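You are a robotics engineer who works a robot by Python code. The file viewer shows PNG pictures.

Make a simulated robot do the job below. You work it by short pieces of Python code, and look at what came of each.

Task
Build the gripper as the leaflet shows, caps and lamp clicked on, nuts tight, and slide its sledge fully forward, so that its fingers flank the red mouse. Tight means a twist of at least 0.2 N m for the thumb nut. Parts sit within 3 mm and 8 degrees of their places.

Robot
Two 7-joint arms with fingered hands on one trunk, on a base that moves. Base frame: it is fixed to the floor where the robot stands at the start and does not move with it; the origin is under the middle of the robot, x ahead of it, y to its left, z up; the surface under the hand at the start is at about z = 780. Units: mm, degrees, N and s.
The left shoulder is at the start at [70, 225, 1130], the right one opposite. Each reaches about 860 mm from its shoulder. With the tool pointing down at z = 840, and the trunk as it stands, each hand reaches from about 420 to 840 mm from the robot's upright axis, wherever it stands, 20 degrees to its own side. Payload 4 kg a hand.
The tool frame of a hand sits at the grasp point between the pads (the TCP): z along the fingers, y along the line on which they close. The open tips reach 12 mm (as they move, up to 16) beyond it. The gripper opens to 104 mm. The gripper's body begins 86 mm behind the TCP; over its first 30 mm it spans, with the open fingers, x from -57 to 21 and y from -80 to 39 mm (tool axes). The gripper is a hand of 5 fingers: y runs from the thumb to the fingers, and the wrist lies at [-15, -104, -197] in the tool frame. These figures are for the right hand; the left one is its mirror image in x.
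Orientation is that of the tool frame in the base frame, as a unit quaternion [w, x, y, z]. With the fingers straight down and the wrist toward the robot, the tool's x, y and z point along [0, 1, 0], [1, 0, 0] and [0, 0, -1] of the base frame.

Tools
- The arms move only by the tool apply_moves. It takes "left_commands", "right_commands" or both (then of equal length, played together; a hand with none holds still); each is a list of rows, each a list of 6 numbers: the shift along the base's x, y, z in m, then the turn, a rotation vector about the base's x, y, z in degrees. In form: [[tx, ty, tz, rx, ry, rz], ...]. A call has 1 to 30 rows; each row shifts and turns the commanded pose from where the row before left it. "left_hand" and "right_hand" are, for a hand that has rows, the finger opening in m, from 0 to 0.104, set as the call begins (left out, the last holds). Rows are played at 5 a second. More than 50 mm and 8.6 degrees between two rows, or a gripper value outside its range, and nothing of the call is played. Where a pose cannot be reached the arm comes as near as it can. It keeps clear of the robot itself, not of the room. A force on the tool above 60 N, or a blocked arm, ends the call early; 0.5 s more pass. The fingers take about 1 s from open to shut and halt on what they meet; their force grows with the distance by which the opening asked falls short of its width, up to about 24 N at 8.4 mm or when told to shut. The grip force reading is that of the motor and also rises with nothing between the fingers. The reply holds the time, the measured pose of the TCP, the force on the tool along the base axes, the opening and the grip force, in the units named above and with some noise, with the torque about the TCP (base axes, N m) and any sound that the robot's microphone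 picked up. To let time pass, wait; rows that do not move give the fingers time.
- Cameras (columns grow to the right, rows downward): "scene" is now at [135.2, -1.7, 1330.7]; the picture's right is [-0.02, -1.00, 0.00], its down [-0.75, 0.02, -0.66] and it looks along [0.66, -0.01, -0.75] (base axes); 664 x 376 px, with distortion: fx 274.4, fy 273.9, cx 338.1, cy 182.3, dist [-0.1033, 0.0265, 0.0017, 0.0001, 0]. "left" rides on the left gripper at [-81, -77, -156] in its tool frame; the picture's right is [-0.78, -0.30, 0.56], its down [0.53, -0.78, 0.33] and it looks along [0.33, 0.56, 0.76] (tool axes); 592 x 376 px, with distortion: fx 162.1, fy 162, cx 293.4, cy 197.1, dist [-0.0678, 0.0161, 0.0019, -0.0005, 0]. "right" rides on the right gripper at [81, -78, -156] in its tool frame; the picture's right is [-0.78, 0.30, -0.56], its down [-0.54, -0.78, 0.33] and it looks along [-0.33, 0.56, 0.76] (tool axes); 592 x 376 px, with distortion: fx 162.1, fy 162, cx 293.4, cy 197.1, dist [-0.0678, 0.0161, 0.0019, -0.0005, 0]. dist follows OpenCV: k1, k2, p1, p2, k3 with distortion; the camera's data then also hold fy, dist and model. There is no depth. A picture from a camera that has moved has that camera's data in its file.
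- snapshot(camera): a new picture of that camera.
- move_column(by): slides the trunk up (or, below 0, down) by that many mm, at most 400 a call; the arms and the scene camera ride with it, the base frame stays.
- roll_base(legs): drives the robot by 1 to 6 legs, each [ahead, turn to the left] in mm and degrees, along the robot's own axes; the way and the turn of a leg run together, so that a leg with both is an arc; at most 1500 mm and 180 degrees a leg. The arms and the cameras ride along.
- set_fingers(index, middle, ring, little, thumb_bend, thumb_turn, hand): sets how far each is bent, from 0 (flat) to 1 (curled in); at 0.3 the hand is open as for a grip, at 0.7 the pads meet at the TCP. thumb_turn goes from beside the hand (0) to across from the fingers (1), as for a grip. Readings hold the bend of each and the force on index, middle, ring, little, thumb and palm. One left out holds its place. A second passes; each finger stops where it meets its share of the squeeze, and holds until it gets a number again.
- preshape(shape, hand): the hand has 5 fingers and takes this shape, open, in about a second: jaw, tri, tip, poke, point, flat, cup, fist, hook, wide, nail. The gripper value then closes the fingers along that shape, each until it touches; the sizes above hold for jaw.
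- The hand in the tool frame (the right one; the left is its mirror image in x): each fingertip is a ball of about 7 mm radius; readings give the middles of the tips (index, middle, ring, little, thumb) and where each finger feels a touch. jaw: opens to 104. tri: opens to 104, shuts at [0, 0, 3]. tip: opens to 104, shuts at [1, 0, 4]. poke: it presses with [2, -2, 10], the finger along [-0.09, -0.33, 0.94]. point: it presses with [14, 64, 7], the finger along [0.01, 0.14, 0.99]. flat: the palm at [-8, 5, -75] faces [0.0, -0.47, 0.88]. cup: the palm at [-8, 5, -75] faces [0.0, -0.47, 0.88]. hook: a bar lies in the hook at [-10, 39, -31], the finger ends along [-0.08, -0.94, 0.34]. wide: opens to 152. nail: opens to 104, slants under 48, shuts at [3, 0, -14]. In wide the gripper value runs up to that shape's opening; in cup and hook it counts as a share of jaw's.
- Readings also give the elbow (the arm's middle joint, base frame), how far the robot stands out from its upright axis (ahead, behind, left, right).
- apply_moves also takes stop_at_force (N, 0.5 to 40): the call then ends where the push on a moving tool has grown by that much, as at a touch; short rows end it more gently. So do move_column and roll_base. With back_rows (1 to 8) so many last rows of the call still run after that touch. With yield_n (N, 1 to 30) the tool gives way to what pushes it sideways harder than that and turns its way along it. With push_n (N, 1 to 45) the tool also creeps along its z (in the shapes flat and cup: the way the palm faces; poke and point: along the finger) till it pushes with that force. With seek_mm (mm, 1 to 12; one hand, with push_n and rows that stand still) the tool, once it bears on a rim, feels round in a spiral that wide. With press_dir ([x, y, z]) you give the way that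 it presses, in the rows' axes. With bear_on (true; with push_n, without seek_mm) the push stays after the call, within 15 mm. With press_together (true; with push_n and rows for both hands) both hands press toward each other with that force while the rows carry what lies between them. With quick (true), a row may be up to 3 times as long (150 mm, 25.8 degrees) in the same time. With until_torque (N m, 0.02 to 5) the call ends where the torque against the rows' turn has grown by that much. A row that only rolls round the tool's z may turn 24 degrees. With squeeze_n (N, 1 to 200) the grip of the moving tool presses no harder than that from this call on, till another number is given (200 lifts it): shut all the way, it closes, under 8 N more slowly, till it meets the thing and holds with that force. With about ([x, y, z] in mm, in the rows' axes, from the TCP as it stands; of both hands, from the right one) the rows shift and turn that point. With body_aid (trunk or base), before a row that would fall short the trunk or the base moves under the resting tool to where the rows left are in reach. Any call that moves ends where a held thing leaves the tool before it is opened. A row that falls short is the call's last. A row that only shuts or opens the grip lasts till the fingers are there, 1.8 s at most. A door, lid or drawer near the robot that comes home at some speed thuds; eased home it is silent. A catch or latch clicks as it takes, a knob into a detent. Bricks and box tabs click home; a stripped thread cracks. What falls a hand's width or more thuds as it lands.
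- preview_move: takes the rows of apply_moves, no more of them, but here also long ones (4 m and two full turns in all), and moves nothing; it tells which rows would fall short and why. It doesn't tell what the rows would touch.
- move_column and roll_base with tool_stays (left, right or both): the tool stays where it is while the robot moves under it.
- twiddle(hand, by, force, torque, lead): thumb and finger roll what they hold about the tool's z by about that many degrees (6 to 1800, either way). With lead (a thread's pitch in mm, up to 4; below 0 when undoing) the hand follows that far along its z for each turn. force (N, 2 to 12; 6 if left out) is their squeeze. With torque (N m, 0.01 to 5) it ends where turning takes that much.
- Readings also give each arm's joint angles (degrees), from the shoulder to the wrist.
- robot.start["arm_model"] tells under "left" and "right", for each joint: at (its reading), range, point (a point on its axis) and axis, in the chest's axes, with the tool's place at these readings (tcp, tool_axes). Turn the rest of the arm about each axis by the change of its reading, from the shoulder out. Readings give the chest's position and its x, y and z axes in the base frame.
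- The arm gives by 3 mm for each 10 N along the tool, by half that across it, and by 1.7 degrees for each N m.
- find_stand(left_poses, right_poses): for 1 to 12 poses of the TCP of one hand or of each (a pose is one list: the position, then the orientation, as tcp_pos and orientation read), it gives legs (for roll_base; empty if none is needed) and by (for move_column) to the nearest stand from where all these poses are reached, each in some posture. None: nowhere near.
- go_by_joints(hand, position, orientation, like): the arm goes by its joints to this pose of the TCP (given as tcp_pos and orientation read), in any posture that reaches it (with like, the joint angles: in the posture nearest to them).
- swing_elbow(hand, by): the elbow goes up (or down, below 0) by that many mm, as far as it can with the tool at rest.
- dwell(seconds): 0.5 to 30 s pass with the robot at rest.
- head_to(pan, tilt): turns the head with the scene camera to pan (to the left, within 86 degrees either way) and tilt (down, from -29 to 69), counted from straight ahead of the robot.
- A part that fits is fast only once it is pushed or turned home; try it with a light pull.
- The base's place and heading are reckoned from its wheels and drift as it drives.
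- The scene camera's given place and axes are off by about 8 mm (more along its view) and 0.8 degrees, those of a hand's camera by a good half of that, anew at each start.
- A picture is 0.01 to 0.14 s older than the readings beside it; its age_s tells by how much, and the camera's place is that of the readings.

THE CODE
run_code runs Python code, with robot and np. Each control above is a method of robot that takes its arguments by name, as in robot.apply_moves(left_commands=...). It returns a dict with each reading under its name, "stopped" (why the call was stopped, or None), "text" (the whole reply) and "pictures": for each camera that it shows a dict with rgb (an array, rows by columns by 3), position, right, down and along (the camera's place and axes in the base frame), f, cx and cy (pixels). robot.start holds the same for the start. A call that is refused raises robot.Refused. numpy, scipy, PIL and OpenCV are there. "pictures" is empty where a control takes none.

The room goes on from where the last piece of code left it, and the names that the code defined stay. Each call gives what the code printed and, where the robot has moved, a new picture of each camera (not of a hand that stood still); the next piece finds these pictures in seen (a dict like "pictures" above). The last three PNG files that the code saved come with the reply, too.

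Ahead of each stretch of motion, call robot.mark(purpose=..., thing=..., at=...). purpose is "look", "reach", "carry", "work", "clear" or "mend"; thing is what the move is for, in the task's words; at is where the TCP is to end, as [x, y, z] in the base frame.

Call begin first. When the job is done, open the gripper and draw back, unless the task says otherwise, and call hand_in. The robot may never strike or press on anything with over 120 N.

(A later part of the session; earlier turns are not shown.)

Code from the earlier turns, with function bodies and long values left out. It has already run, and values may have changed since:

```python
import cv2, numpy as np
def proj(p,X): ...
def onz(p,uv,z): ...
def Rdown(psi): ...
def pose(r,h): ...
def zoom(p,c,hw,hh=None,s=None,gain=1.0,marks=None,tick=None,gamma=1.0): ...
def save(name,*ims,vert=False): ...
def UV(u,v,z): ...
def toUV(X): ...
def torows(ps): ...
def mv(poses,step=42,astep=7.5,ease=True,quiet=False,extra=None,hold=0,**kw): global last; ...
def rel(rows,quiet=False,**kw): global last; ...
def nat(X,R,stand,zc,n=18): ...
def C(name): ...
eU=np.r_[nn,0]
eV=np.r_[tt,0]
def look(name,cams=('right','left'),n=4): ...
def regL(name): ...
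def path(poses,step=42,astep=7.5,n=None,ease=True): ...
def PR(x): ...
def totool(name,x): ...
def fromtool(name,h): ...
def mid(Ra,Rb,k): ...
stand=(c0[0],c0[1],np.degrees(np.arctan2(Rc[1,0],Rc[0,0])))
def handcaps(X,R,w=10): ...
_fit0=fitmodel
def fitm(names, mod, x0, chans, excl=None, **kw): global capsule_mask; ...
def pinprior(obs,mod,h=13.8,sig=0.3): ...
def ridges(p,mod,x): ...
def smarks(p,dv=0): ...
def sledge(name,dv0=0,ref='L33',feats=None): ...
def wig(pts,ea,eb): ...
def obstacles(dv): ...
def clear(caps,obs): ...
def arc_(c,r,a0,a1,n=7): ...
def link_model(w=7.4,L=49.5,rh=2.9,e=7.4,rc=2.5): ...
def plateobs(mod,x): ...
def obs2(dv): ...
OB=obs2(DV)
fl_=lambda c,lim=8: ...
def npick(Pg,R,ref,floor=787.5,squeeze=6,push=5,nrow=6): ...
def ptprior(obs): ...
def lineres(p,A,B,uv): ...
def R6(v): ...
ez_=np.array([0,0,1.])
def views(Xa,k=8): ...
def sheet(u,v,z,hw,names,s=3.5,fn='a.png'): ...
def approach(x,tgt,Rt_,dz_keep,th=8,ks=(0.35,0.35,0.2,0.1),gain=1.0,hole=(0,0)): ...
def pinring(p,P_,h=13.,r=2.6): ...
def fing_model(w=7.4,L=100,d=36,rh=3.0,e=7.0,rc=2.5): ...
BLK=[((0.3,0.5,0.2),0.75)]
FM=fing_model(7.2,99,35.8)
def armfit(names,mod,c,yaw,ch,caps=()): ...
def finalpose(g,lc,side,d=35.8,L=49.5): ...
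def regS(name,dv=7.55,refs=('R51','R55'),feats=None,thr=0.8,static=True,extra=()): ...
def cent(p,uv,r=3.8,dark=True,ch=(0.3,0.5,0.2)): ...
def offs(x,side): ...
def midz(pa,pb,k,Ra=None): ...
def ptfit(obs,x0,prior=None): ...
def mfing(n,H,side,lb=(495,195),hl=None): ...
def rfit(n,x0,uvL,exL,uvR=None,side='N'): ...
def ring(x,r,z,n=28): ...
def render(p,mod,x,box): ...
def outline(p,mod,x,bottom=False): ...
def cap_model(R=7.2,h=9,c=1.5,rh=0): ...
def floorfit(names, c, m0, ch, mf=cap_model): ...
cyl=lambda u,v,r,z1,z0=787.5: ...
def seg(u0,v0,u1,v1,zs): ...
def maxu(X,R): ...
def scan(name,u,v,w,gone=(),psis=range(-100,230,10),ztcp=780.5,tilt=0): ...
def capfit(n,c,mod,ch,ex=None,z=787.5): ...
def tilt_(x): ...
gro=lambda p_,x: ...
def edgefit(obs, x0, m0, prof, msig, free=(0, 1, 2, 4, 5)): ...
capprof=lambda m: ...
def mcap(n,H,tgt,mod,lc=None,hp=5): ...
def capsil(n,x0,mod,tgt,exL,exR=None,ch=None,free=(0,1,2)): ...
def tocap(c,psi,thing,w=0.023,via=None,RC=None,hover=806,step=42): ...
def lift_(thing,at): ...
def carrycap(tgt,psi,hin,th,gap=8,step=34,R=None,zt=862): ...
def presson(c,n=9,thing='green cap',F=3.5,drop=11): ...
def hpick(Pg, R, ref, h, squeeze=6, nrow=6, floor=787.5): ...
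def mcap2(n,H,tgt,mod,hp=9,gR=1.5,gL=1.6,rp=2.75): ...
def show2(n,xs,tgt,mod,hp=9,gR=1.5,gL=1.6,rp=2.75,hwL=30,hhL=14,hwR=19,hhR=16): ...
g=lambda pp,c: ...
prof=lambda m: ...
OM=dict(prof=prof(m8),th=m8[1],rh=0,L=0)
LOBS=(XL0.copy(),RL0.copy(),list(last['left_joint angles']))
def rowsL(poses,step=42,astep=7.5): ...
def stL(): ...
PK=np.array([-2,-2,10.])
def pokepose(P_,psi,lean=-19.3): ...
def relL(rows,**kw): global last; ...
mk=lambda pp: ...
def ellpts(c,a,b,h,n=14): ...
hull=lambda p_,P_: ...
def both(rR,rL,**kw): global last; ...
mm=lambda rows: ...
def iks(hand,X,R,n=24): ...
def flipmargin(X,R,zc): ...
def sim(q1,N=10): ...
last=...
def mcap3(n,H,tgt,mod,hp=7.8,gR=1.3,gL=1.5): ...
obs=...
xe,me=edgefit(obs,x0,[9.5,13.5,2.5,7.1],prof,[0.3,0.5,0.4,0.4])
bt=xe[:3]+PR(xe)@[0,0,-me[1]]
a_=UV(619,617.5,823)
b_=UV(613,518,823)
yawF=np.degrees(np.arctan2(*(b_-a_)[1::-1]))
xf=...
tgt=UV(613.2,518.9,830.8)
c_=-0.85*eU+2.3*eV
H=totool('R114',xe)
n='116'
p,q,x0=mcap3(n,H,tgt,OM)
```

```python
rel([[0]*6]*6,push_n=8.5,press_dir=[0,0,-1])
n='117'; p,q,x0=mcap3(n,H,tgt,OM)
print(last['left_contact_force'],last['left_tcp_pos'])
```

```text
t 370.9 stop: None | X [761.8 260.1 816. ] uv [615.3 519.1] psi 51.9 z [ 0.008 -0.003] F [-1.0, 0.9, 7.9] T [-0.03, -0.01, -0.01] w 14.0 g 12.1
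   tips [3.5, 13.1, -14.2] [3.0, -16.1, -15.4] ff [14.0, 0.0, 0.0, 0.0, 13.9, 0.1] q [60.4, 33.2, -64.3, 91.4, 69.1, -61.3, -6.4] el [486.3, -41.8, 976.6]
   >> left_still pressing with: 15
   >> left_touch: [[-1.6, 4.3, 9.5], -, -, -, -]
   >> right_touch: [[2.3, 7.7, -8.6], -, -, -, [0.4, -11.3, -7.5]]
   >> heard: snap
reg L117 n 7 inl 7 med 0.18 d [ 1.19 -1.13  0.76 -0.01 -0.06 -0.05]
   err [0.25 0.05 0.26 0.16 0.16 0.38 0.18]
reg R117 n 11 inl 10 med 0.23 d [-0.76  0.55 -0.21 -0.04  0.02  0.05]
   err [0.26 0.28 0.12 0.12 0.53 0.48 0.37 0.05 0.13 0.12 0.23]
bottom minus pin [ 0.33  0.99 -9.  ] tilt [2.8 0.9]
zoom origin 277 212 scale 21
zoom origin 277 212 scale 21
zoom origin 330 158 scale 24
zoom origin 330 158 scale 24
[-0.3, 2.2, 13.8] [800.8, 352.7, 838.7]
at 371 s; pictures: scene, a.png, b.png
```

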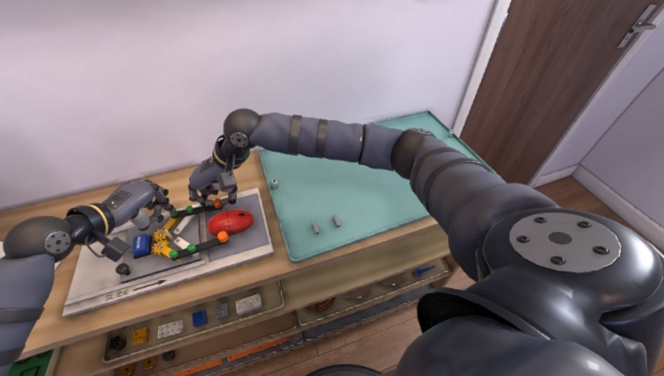

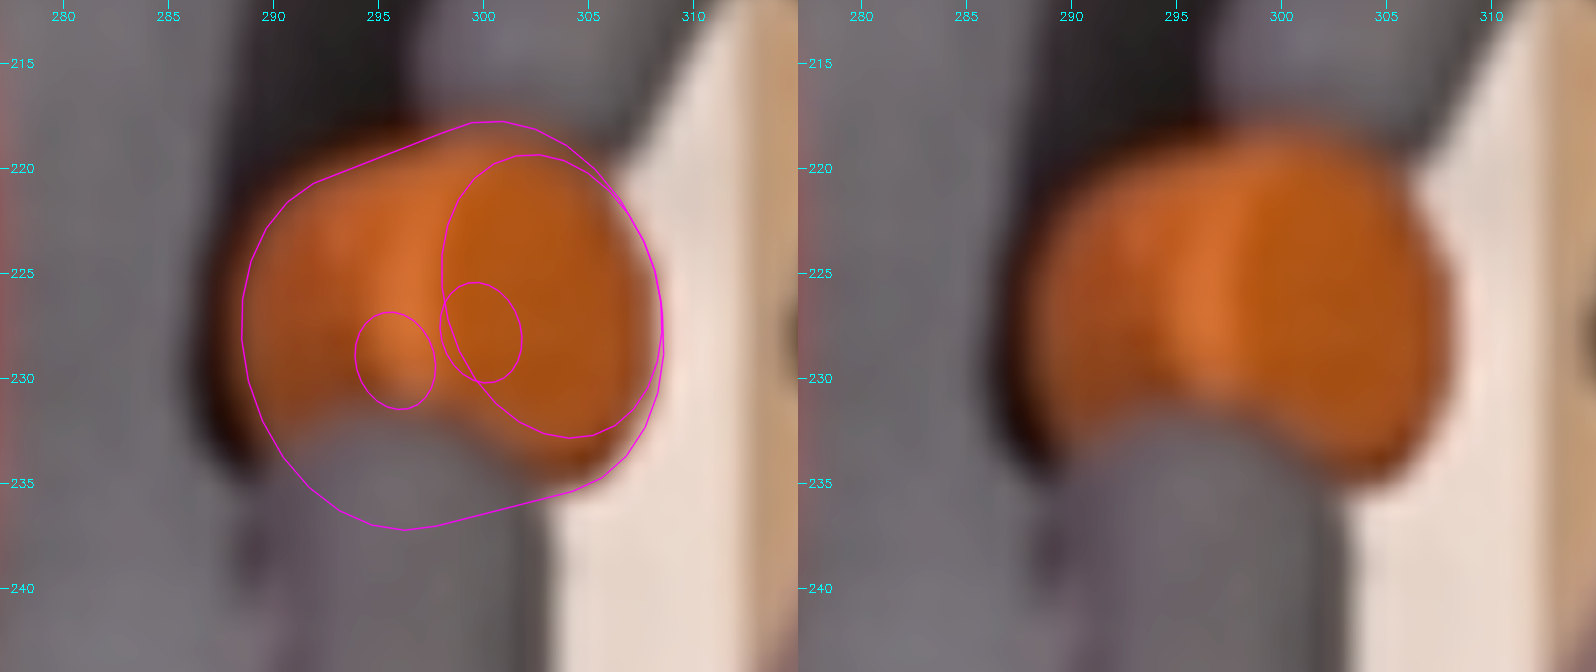

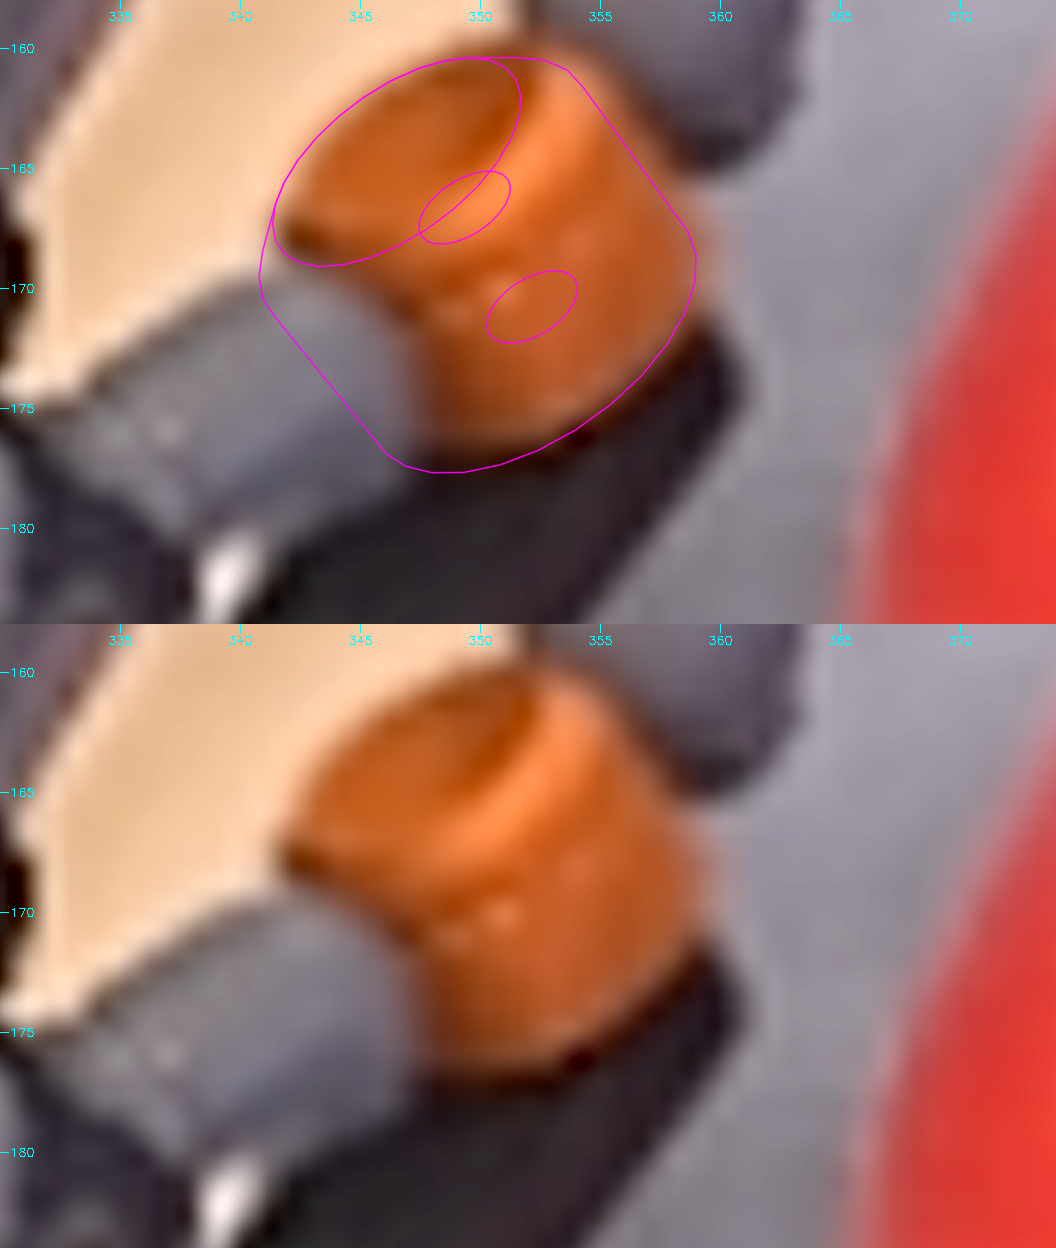

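```python
robot.mark(purpose='clear',thing='orange cap',at=[float(v) for v in pose(last,'right')[0]+[0,0,5]])
both(mm([R6([0,0,2.4]),R6([0,0,0.6]),R6([0,0,1.0]),R6([0,0,2])]),mm([R6([0,0,0.5]),R6([0,0,2]),R6([0,0,4]),R6([0,0,5])]),right_hand=0.027)
vs=views(UV(651,384,805),10); print(vs)
ims=[]
for nme in ['R114','R115','R116','R109','R113','R90','R98','L96']:
    p_=C(nme); P_=UV(651,384,803); uv=proj(p_,P_); hw=int(max(10,np.abs(proj(p_,ring(np.r_[P_,0,0,0],22,0))-uv).max()))
    SM=cap_model(6.5,22.9,0.3,3.5)
    ims.append(cv2.resize(zoom(p_,uv,hw,hw,s=int(400/(2*hw))+1,gain=1.1,marks=outline(p_,SM,np.r_[UV(651,384,810.4),0,0,0])),(400,400)))
save('a.png',np.hstack(ims[:4]),np.hstack(ims[4:]),vert=True)
```

```text
t 372.8 stop: None | X [763.6 259.4 816.9] uv [617.2 519.1] psi 51.8 z [ 0.002 -0.005] F [-0.3, 0.1, 0.4] T [0.01, -0.01, 0.02] w 27.6 g 0.1
   tips [2.3, 21.6, -14.2] [2.1, -22.4, -14.8] ff [0.0, 0.0, 0.0, 0.0, 0.0, 0.0] q [60.5, 33.4, -64.2, 91.8, 69.2, -61.8, -6.1] el [483.4, -41.6, 975.4]
   >> left_touch: [[-2.5, 1.8, 9.9], -, -, -, -]
t 372.8 stop: None | L [802.3 353.3 839.5] uv [619.2 620.6 839.5] F [-0.6, -0.4, 1.3] T [0.0, 0.01, 0.0] ff [0.9, 0.0, 0.1, 0.0, 0.0, 0.0] q [44.8, 27.8, -45.4, 93.4, 61.3, -50.3, -12.7] el [516.1, 717.7, 907.3] tips [[-1.2, 4.0, 4.4], [9.6, -3.4, -46.9], [25.2, -6.6, -55.2], [37.2, -9.0, -62.5], [-5.8, -3.3, -40.8]]
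   R [763.6, 259.4, 816.9] [-0.3, 0.1, 0.4]
   >> left_touch: [[-2.5, 1.8, 9.9], -, -, -, -]
['R84', 'R83', 'R115', 'R114', 'R50', 'R32', 'R49', 'R7', 'R31', 'R8']
zoom origin 273 332 scale 8
zoom origin 276 336 scale 7
zoom origin 277 337 scale 7
zoom origin 266 89 scale 19
zoom origin 268 84 scale 19
zoom origin 371 308 scale 13
zoom origin 355 273 scale 15
zoom origin 549 209 scale 19
at 373 s; pictures: scene, right, a.png
```

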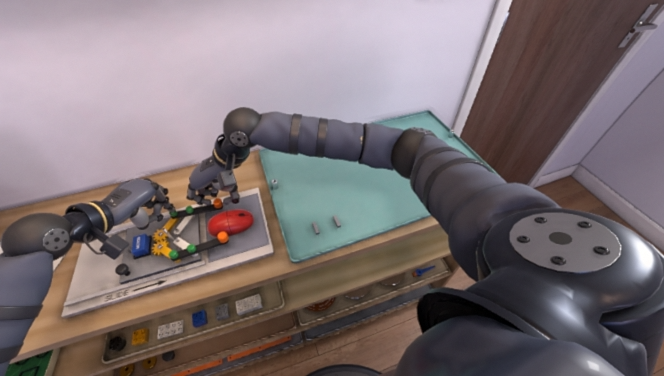

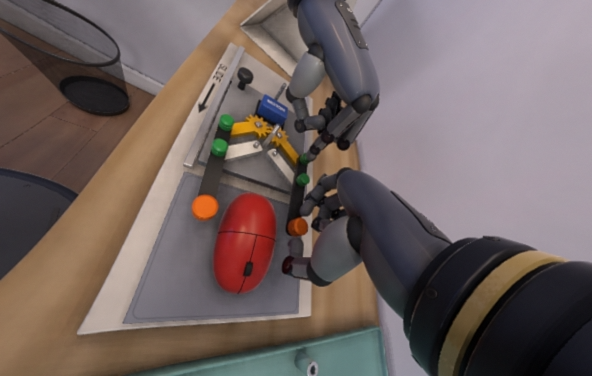

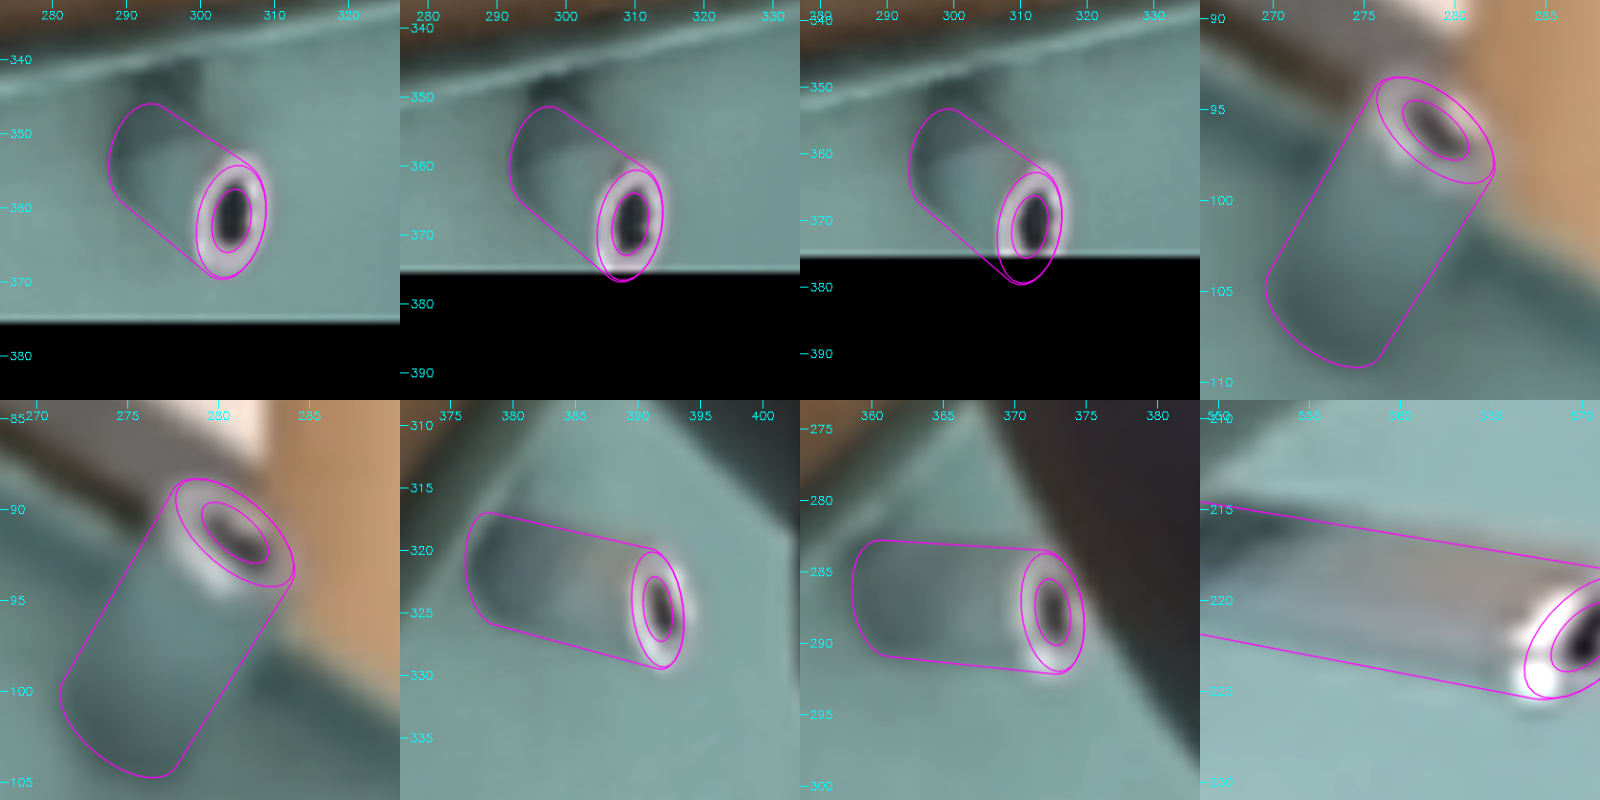

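```python
def capob(u,v,r,z0,z1):
    return [(UV(u+r*np.cos(t),v+r*np.sin(t),z),0.) for t in np.linspace(0,2*np.pi,16,endpoint=False) for z in np.linspace(z0,z1,4)]+[(UV(u,v,z1),0.)]
OB.pop('cN',None)
OB.update(cNl=capob(514.3,581.5,7.2,824,834.5),cNg=capob(511,617.4,7.2,824,834.5),cFl=capob(617,581.7,7.2,824,834.5),cFg=capob(620,617.7,7.2,824,834.5),oN=capob(520,518,9.6,823,837),oF=capob(613,519,9.6,823,837))
print({k:(np.round(toUV(np.min([a for a,_ in v],0)[None][0]))[2],np.round(np.max([a[2]+r for a,r in v]),1)) for k,v in OB.items()})
for nm,uv in (('sF',(566.3,627.1)),('sR',(566.4,715.3))):
    ob={k:v for k,v in OB.items() if k!=nm}
    for ps_ in (-25,-10,5,20,30,40,50,60):
        R_=Rdown(ps_); out=[]
        for up in (0,6):
            X_=UV(*uv,830+up)-R_@[2.5,-1.2,-19.5]; out.append(fl_(clear(handcaps(X_,R_,20),ob),5))
        print(nm,ps_,out,round(nat(X_,R_,stand,1105)))
```

```text
{'sF': (np.float64(808.0), np.float64(848.5)), 'sR': (np.float64(808.0), np.float64(848.5)), 'lN': (np.float64(808.0), np.float64(820.1)), 'lF': (np.float64(808.0), np.float64(820.1)), 'pF': (np.float64(812.0), np.float64(818.1)), 'pN': (np.float64(812.0), np.float64(818.1)), 'aF': (np.float64(815.0), np.float64(829.5)), 'aN': (np.float64(815.0), np.float64(829.5)), 'motor': (np.float64(815.0), np.float64(829.0)), 'knob': (np.float64(822.0), np.float64(830.6)), 'gN': (np.float64(815.0), np.float64(815.0)), 'gF': (np.float64(815.0), np.float64(815.0)), 'mouse': (np.float64(805.0), np.float64(835.5)), 'cNl': (np.float64(824.0), np.float64(834.5)), 'cNg': (np.float64(824.0), np.float64(834.5)), 'cFl': (np.float64(824.0), np.float64(834.5)), 'cFg': (np.float64(824.0), np.float64(834.5)), 'oN': (np.float64(823.0), np.float64(837.0)), 'oF': (np.float64(823.0), np.float64(837.0))}
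sF -25 [{'gN': (1.6, 3), 'gF': (3.7, 0), 'cNg': (1.7, 4)}, {'cNg': (2.1, 4)}] 26
sF -10 [{'lN': (2.1, 3), 'aN': (2.3, 4), 'gN': (3.8, 3), 'gF': (2.7, 0), 'cNg': (-1.9, 4)}, {'aN': (4.4, 4), 'cNg': (-1.6, 4)}] 31
sF 5 [{'lN': (-1.5, 3), 'gF': (2.5, 0), 'cNg': (2.6, 4)}, {'lN': (3.5, 3), 'cNg': (2.7, 4)}] 37
sF 20 [{'lN': (-3.7, 3), 'pF': (2.4, 0), 'gF': (2.6, 0)}, {'lN': (2.1, 3)}] 40
sF 30 [{'lN': (-3.7, 3), 'pF': (1.6, 0), 'gF': (2.6, 0)}, {'lN': (2.1, 3)}] 42
sF 40 [{'lN': (-2.4, 3), 'pF': (2.3, 0), 'gN': (4.8, 0), 'gF': (2.9, 0)}, {'lN': (2.9, 3)}] 43
sF 50 [{'lN': (-0.3, 3), 'pF': (4.2, 0), 'gN': (3.3, 0), 'gF': (2.6, 0)}, {'lN': (4.3, 3)}] 43
sF 60 [{'lN': (2.2, 3), 'gN': (2.5, 0), 'gF': (2.6, 0)}, {}] 43
sR -25 [{'knob': (-10.7, 4)}, {'knob': (-5.6, 4)}] 11
sR -10 [{'motor': (1.3, 3), 'knob': (-8.6, 4)}, {'motor': (1.7, 3), 'knob': (-5.1, 4)}] 17
sR 5 [{'motor': (-4.7, 3), 'knob': (0.4, 4)}, {'motor': (-3.7, 3), 'knob': (1.6, 4)}] 21
sR 20 [{'motor': (-7.2, 3)}, {'motor': (-6.2, 3)}] 25
sR 30 [{'motor': (-8.1, 3)}, {'motor': (-6.9, 3)}] 26
sR 40 [{'motor': (-9.7, 4)}, {'motor': (-6.8, 3)}] 27
sR 50 [{'motor': (-9.5, 4)}, {'motor': (-6.8, 3)}] 28
sR 60 [{'motor': (-9.6, 4)}, {'motor': (-6.8, 3)}] 27
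at 373 s; pictures: none, as the robot has not moved
```

```python
c=UV(651,384,0); RC=Rdown(15); X0,R0_=pose(last,'right')
XC=np.r_[c[:2],814]-RC@[2.5,-0.5,0]*[1,1,0]
way=[(X0+[0,0,12],R0_),(X0*0.93+XC*0.07+[0,0,27],mid(R0_,RC,0.05)),(X0*0.45+XC*0.55+[0,0,30],mid(R0_,RC,0.65)),(X0*0.08+XC*0.92+[0,0,14],RC),(XC,RC)]
XLc,RLc=pose(last,'left'); XL0,RL0=LOBS[:2]
wayL=[(XLc+[0,0,16],RLc),(XLc*0.88+XL0*0.12+[0,0,48],RLc),(XLc*0.55+XL0*0.45+[0,0,75],mid(RLc,RL0,0.2)),(XLc*0.2+XL0*0.8+[0,0,62],mid(RLc,RL0,0.65)),(XL0+[3,0,14],mid(RLc,RL0,0.96)),(XL0,RL0)]
psL=path([pose(last,'left')]+wayL); psR=path([pose(last,'right')]+way)
print(len(psL),len(psR)); print([np.round(toUV(X+R@PK)).astype(int).tolist() for X,R in psL])
rR,rL=torows(psR),torows(psL); N=max(len(rR),len(rL))
print(robot.preview_move(right_commands=rR+[[0.]*6]*(N-len(rR)),left_commands=rL+[[0.]*6]*(N-len(rL)))['text'])
iks('left',XL0,RL0)
```

```text
22 9
[[619, 618, 829], [619, 618, 848], [586, 629, 872], [554, 639, 879], [523, 649, 883], [495, 658, 886], [474, 664, 887], [457, 669, 886], [442, 673, 884], [428, 677, 881], [416, 681, 878], [404, 684, 874], [393, 688, 869], [382, 691, 865], [371, 695, 860], [359, 701, 853], [347, 706, 844], [336, 711, 834], [327, 714, 821], [322, 714, 808], [320, 713, 798], [319, 713, 795]]
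every row is in reach
left fingertips at the last pose, as now bent (base frame): [[559.0, 556.0, 794.0], [552.0, 599.0, 824.0], [538.0, 610.0, 825.0], [528.0, 620.0, 826.0], [565.0, 589.0, 825.0]]
right fingertips at the last pose, as now bent (base frame): [[766.0, 127.0, 828.0], [745.0, 111.0, 862.0], [746.0, 93.0, 870.0], [748.0, 82.0, 876.0], [724.0, 115.0, 829.0]]
   [ -10   25   14  134   54 -106   87] elbow [261. 737. 814.] uv [-25. 782.] m 9
   [ -10   25   14  134 -126  106  -93] elbow [261. 737. 814.] uv [-25. 782.] m 9
   [-13  38   9 134  60 -94  95] elbow [259. 800. 854.] uv [-49. 840.] m 10
   [ -13   38    9  134 -120   94  -85] elbow [259. 800. 854.] uv [-49. 840.] m 10
   [-15  52   3 134  65 -82 101] elbow [268. 852. 907.] uv [-60. 891.] m 10
   [ -15   52    3  134 -115   82  -79] elbow [268. 852. 907.] uv [-60. 891.] m 10
   [-14  65  -4 134  69 -69 107] elbow [287. 890. 969.] uv [-56. 934.] m 10
   [ -14   65   -4  134 -111   69  -73] elbow [287. 890. 969.] uv [-56. 934.] m 10
   [ -7  78 -18 134  71 -55 112] elbow [ 315.  911. 1035.] uv [-37. 964.] m 10
   [  -7   78  -18  134 -109   55  -68] elbow [ 315.  911. 1035.] uv [-37. 964.] m 10
   [  91   85 -122  134   72  -42  118] elbow [ 350.  914. 1100.] uv [ -6. 979.] m 10
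   [  91   85 -122  134 -108   42  -62] elbow [ 350.  914. 1100.] uv [ -6. 979.] m 10
   [-48 107  11 134  71 -28 126] elbow [ 390.  899. 1162.] uv [ 37. 979.] m 10
   [ -48  107   11  134 -109   28  -54] elbow [ 390.  899. 1162.] uv [ 37. 979.] m 10
   [112 -16 144 134 -69 -69 -50] elbow [ 576.  488. 1215.] uv [359. 664.] m 3
   [112 -16 144 134 111  69 130] elbow [ 576.  488. 1215.] uv [359. 664.] m 3
   [-44 120   1 134  61 -15 142] elbow [ 431.  866. 1215.] uv [ 87. 964.] m 10
   [ -44  120    1  134 -119   15  -38] elbow [ 431.  866. 1215.] uv [ 87. 964.] m 10
   [ -45  133   -5  134   -1   -7 -151] elbow [ 472.  818. 1255.] uv [143. 934.] m 10
   [-48 147 -10 134 -61 -15 -85] elbow [ 509.  758. 1280.] uv [199. 891.] m 0
   [-48 147 -10 134 119  15  95] elbow [ 509.  758. 1280.] uv [199. 891.] m 0
at 373 s; pictures: scene
```

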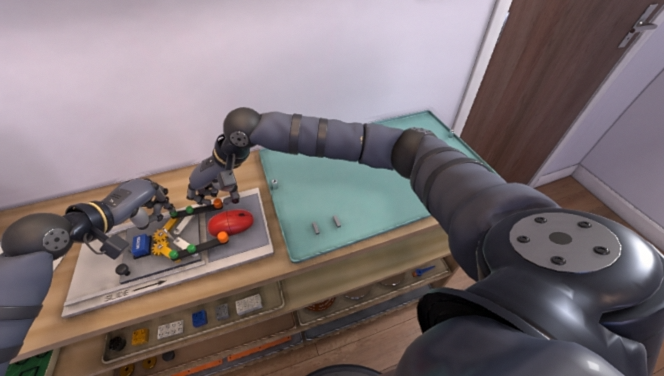

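```python
robot.mark(purpose='reach',thing='metal spacer',at=[float(v) for v in XC-[0,0,23]])
psR=path([pose(last,'right')]+way,n=12); both(torows(psR),rL,right_hand=0.023)
n='118'; p,q=look(n); q=regL('L'+n); print('sledge',sledge('L'+n,7.6))
SM=cap_model(6.7,22.9,0.4,3.5)
uv=cent(p,proj(p,UV(651,384,810.4)),r=3.6); xs=onz(p,uv,810.4); print(uv,np.round(toUV(xs),2))
save('a.png',zoom(p,uv,26,22,gain=1.2,marks=outline(p,SM,np.r_[xs,0,0,0])))
save('b.png',zoom(q,(500,160),90,90,s=6,gain=1.2,gamma=0.9,marks=pinring(q,UV(566.3,627.1,848.5),41,2.9)+pinring(q,UV(566.4,715.3,848.5),41,2.9)))
```

```text
t 377.4 stop: None | X [746.8 117.9 814.5] uv [653.  381.1] psi 15.4 z [-0.002  0.004] F [-0.6, 0.2, 0.3] T [-0.01, 0.03, 0.03] w 23.0 g 0.1
   tips [2.8, 18.8, -14.1] [3.1, -19.6, -14.5] ff [0.0, 0.0, 0.1, 0.0, 0.1, 0.0] q [53.5, 51.7, -59.8, 105.2, 51.5, -62.7, 30.2] el [404.9, -119.1, 990.9]
t 377.4 stop: None | L [554.9 556.8 799.5] uv [314.7 720.3 799.5] F [-0.2, -0.4, 0.4] T [0.04, 0.01, -0.01] ff [0.1, 0.1, 0.0, 0.1, 0.0, 0.1] q [-15.5, 63.1, -1.6, 134.8, 68.5, -70.6, 106.4] el [280.8, 887.6, 960.7] tips [[-2.5, 0.9, 2.0], [9.6, -3.4, -46.9], [25.2, -6.6, -55.2], [37.2, -9.0, -62.5], [-5.8, -3.3, -40.8]]
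   R [746.8, 117.9, 814.5] [-0.6, 0.2, 0.3]
reg L118 n 42 inl 38 med 0.10 d [-1.88 -0.24  0.14  0.08 -0.08 -0.01]
   text score 1.00 du -0.11 dv 7.49
   knob score 0.98 du 0.21 dv 7.02
   frame score 0.86 du -0.07 dv 8.07
   gear score 0.96 du -0.05 dv 7.35
   knobfoot score 0.99 du 0.20 dv 7.46
sledge [0.07405921 7.40682894]
[291.00988447 227.87287468] [652.16 383.15 810.4 ]
zoom origin 265 206 scale 13
zoom origin 410 70 scale 6
at 377 s; pictures: scene, right, left, a.png, b.png
```

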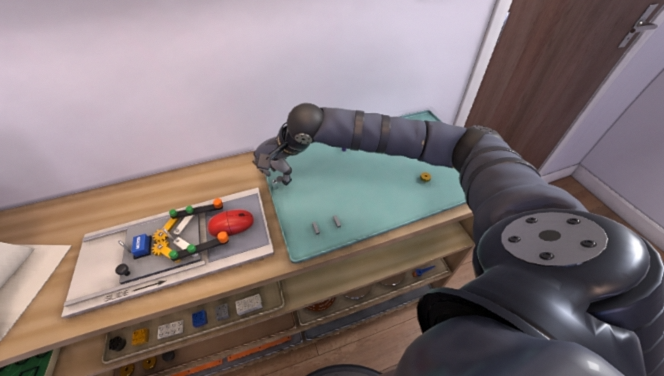

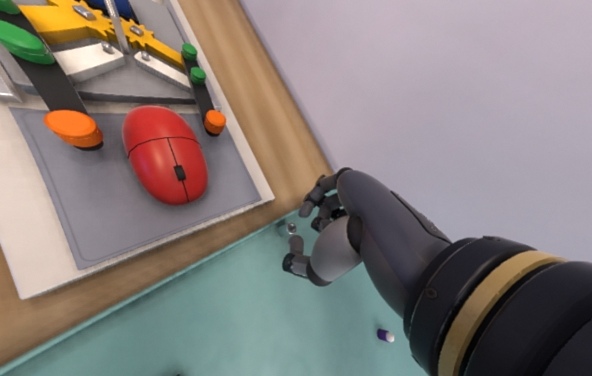

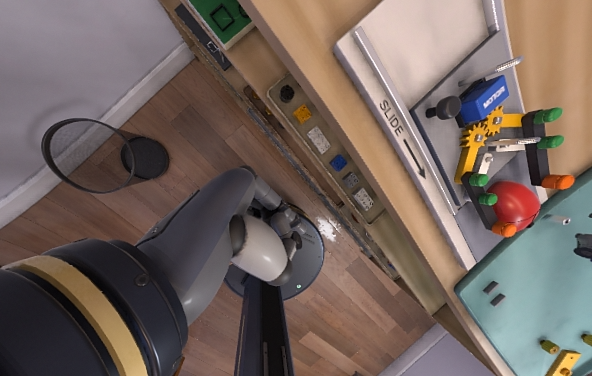

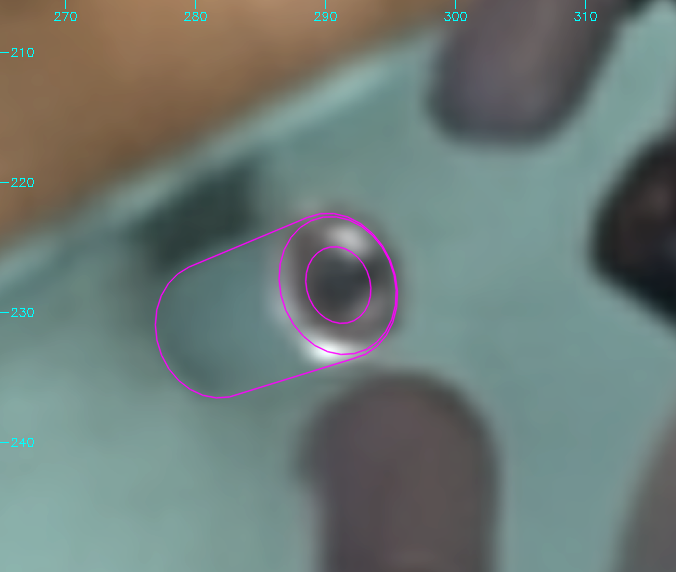

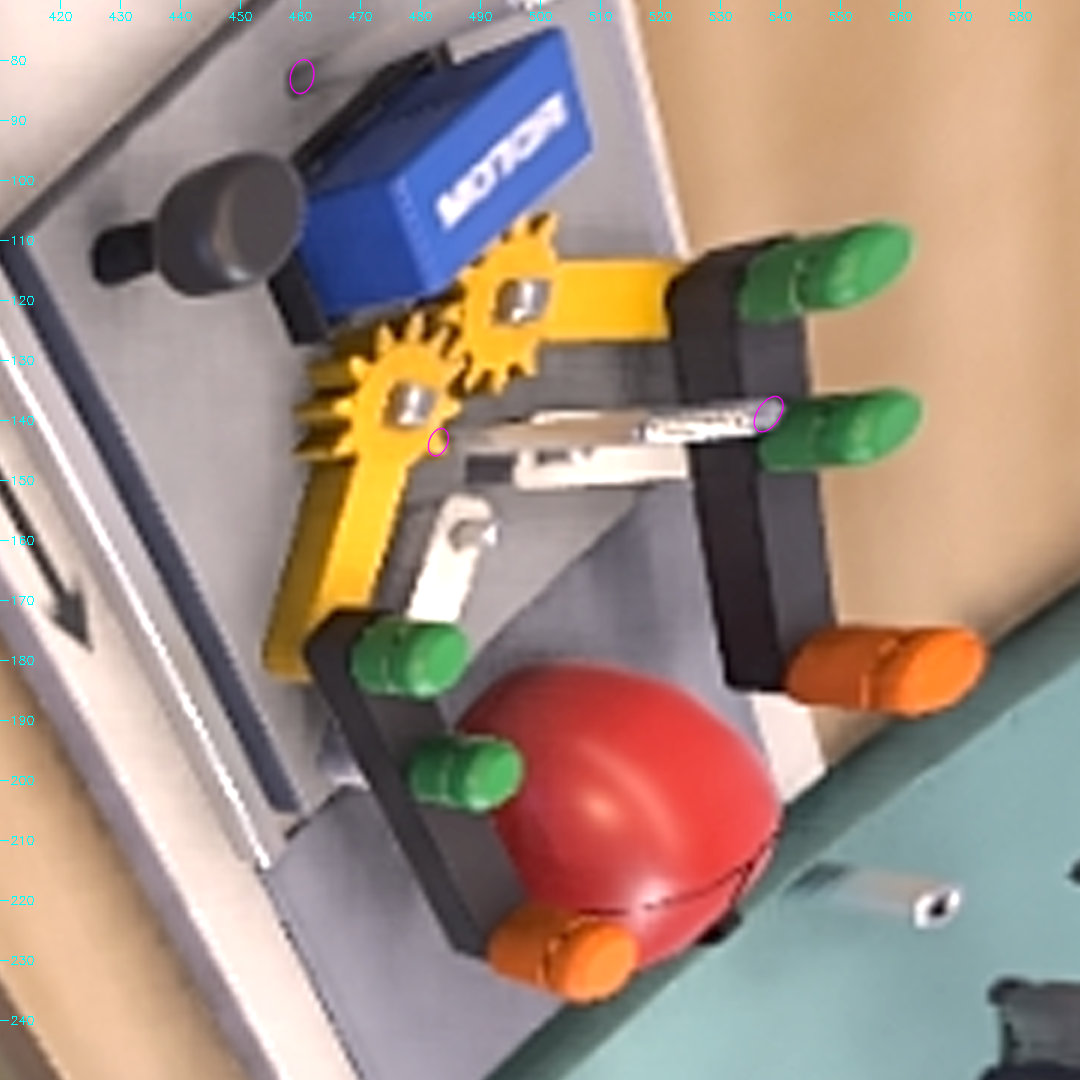

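```python
ok=hpick(xs,RC,'R'+n,16.5,squeeze=6)
tgt=UV(566.3,627.0,848.5)
if ok: lift_('metal spacer',tgt+[0,0,-30])
n='119'; p,q=look(n)
hin=np.array([2.6,-1.2,-20.5])
x0=fromtool('R'+n,(hin,Rdown(0).T))
save('a.png',zoom(p,(293,227),18,13,s=22,gain=1.3,gamma=0.9,marks=outline(p,SM,x0)),zoom(p,(293,227),18,13,s=22,gain=1.3,gamma=0.9))
```

```text
move [  1.5  -0.3 -24.1] [-0.2  0.  -0.5]
t 378.9 stop: None | X [748.4 119.1 790. ] uv [654.  382.8] psi 15.0 z [-0.008 -0.004] F [0.3, 0.1, -0.6] T [-0.05, 0.02, 0.0] w 23.0 g 0.0
   tips [2.8, 18.8, -14.1] [3.1, -19.6, -14.5] ff [0.1, 0.0, 0.1, 0.1, 0.0, 0.0] q [51.7, 50.4, -60.7, 103.2, 49.0, -61.0, 30.7] el [409.6, -114.7, 976.5]
   tips z [803.9 804.7]
t 380.8 stop: None | X [748.3 119.1 790.3] uv [653.9 382.8] psi 15.0 z [-0.008 -0.004] F [0.3, -0.5, 0.9] T [-0.02, 0.01, -0.02] w 8.8 g 5.5
   tips [4.0, 10.3, -14.3] [2.6, -14.3, -15.1] ff [5.9, 0.1, 0.0, 0.0, 5.7, 0.1] q [51.7, 50.4, -60.7, 103.3, 49.0, -61.0, 30.7] el [409.6, -114.7, 976.5]
   >> right_touch: [[1.3, 5.7, -11.3], -, -, -, [2.2, -8.1, -14.3]]
t 382.1 stop: None | X [747.2 119.  815.4] uv [652.9 382.3] psi 15.0 z [-0.008 -0.004] F [-0.4, -0.1, -0.2] T [0.03, 0.01, 0.01] w 8.8 g 5.9
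   tips [3.9, 11.5, -13.4] [3.5, -12.6, -15.1] ff [5.5, 0.0, 0.0, 0.0, 5.6, 0.0] q [53.6, 51.0, -59.5, 104.9, 51.1, -63.8, 30.5] el [408.4, -113.3, 988.7]
   >> right_touch: [[3.7, 5.9, -12.4], -, -, -, [2.6, -8.2, -15.3]]
zoom origin 275 214 scale 22
zoom origin 275 214 scale 22
at 382 s; pictures: scene, right, a.png
```

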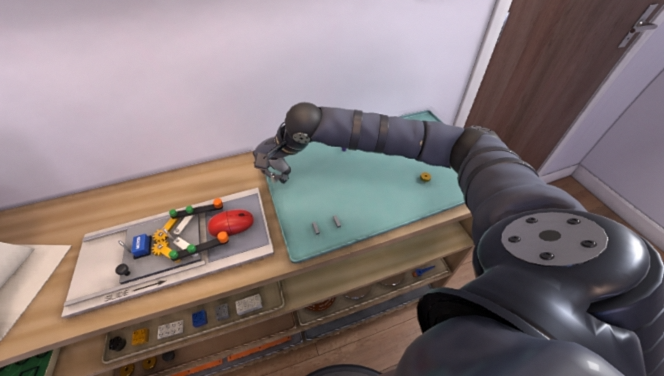

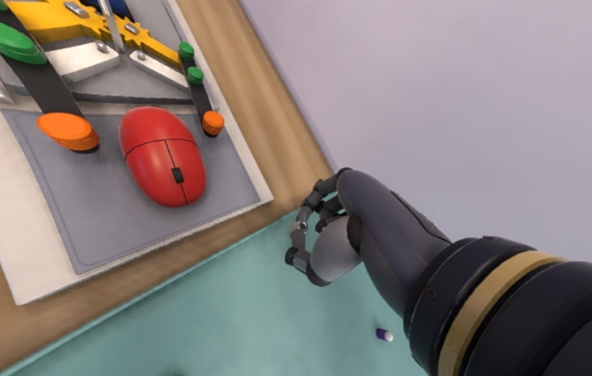

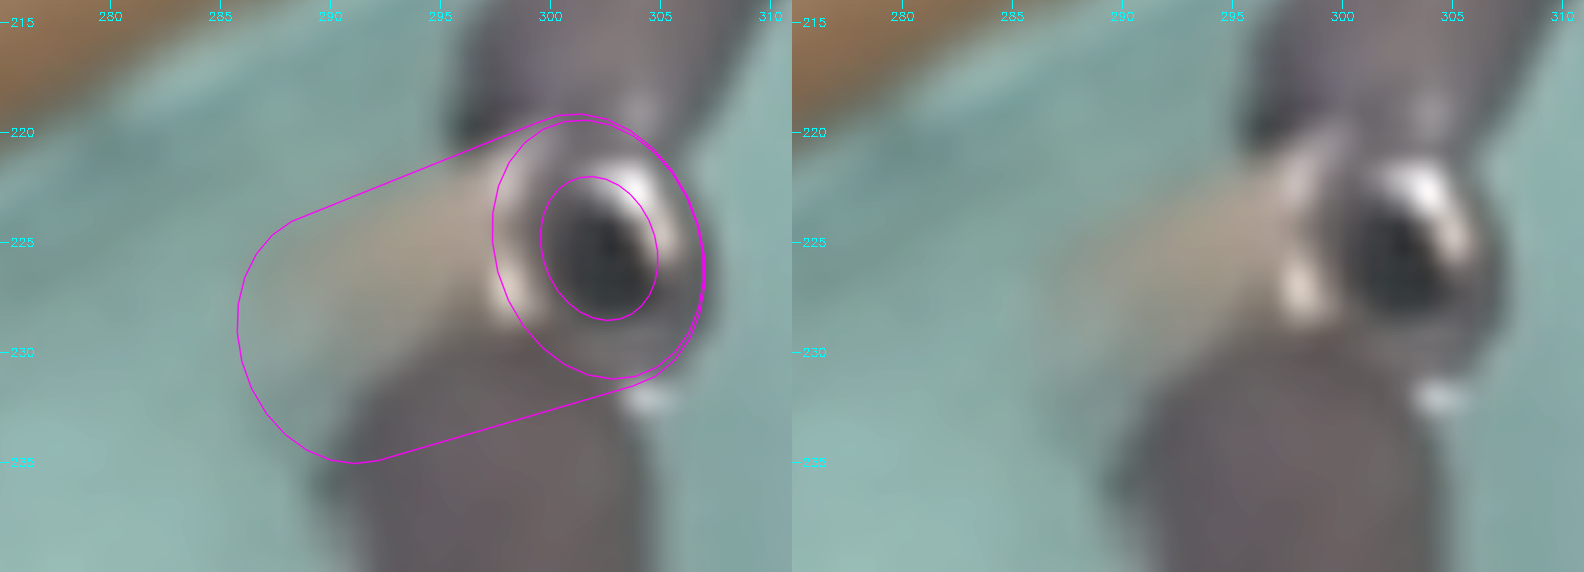

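```python
hin=np.array([2.1,-1.2,-20.5])
way=carrycap(tgt,35,hin,22.9,gap=7); mv(way,step=34)
def mcap4(n,H,tgt,mod,hp=15,gR=1.2,gL=1.2,rp=2.9,hwL=36,hhL=14,dv=7.45):
    p,q=look(n); q=regL('L'+n); p=regS('R'+n,dv)
    x0=fromtool('R'+n,H); bt=x0[:3]+PR(x0)@[0,0,-mod['th']]; print('bottom minus pin',np.round([(bt-tgt)@eU,(bt-tgt)@eV,(bt-tgt)[2]],2),'tilt',tilt_(x0))
    show2(n,[x0,None],tgt,mod,hp,gR,gL,rp,hwL=hwL,hhL=hhL); return p,q,x0
n='120'; p,q,x0=mcap4(n,(hin,Rdown(0).T),tgt,SM)
```

```text
rows 11 max u [713, 712, 706, 696, 686, 677, 667, 657, 646, 636, 633, 633]
every row is in reach
right fingertips at the last pose, as now bent (base frame): [[765.0, 387.0, 870.0], [761.0, 369.0, 916.0], [768.0, 353.0, 922.0], [775.0, 344.0, 926.0], [746.0, 372.0, 872.0]]
t 384.6 stop: None | X [757.9 376.9 855. ] uv [569.2 626.5] psi 35.0 z [0.004 0.003] F [-0.7, 0.7, -0.3] T [-0.03, 0.01, 0.01] w 8.8 g 6.1
   tips [3.9, 11.5, -13.4] [2.7, -13.7, -16.3] ff [5.5, 0.0, 0.0, 0.0, 5.4, 0.0] q [64.9, 17.2, -67.3, 93.8, 48.4, -72.3, 29.5] el [533.9, 40.3, 978.7]
   >> right_touch: [[3.0, 6.6, -12.9], -, -, -, [2.6, -9.1, -14.1]]
reg L120 n 42 inl 36 med 0.12 d [-2.07 -0.38  0.17  0.1  -0.1   0.02]
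reg R120 n 16 inl 15 med 0.12 d [ 0.28  0.7   0.54  0.02 -0.02  0.06]
   err [0.12 0.11 0.07 0.03 0.15 0.24 0.17 0.2  0.42 0.5  0.06 0.12 0.09 0.12 0.09 0.06]
bottom minus pin [0.6  0.14 3.49] tilt [ 0.  -0.2]
zoom origin 272 213 scale 21
zoom origin 272 213 scale 21
zoom origin 511 123 scale 15
zoom origin 511 123 scale 15
at 385 s; pictures: scene, right, a.png, b.png
```

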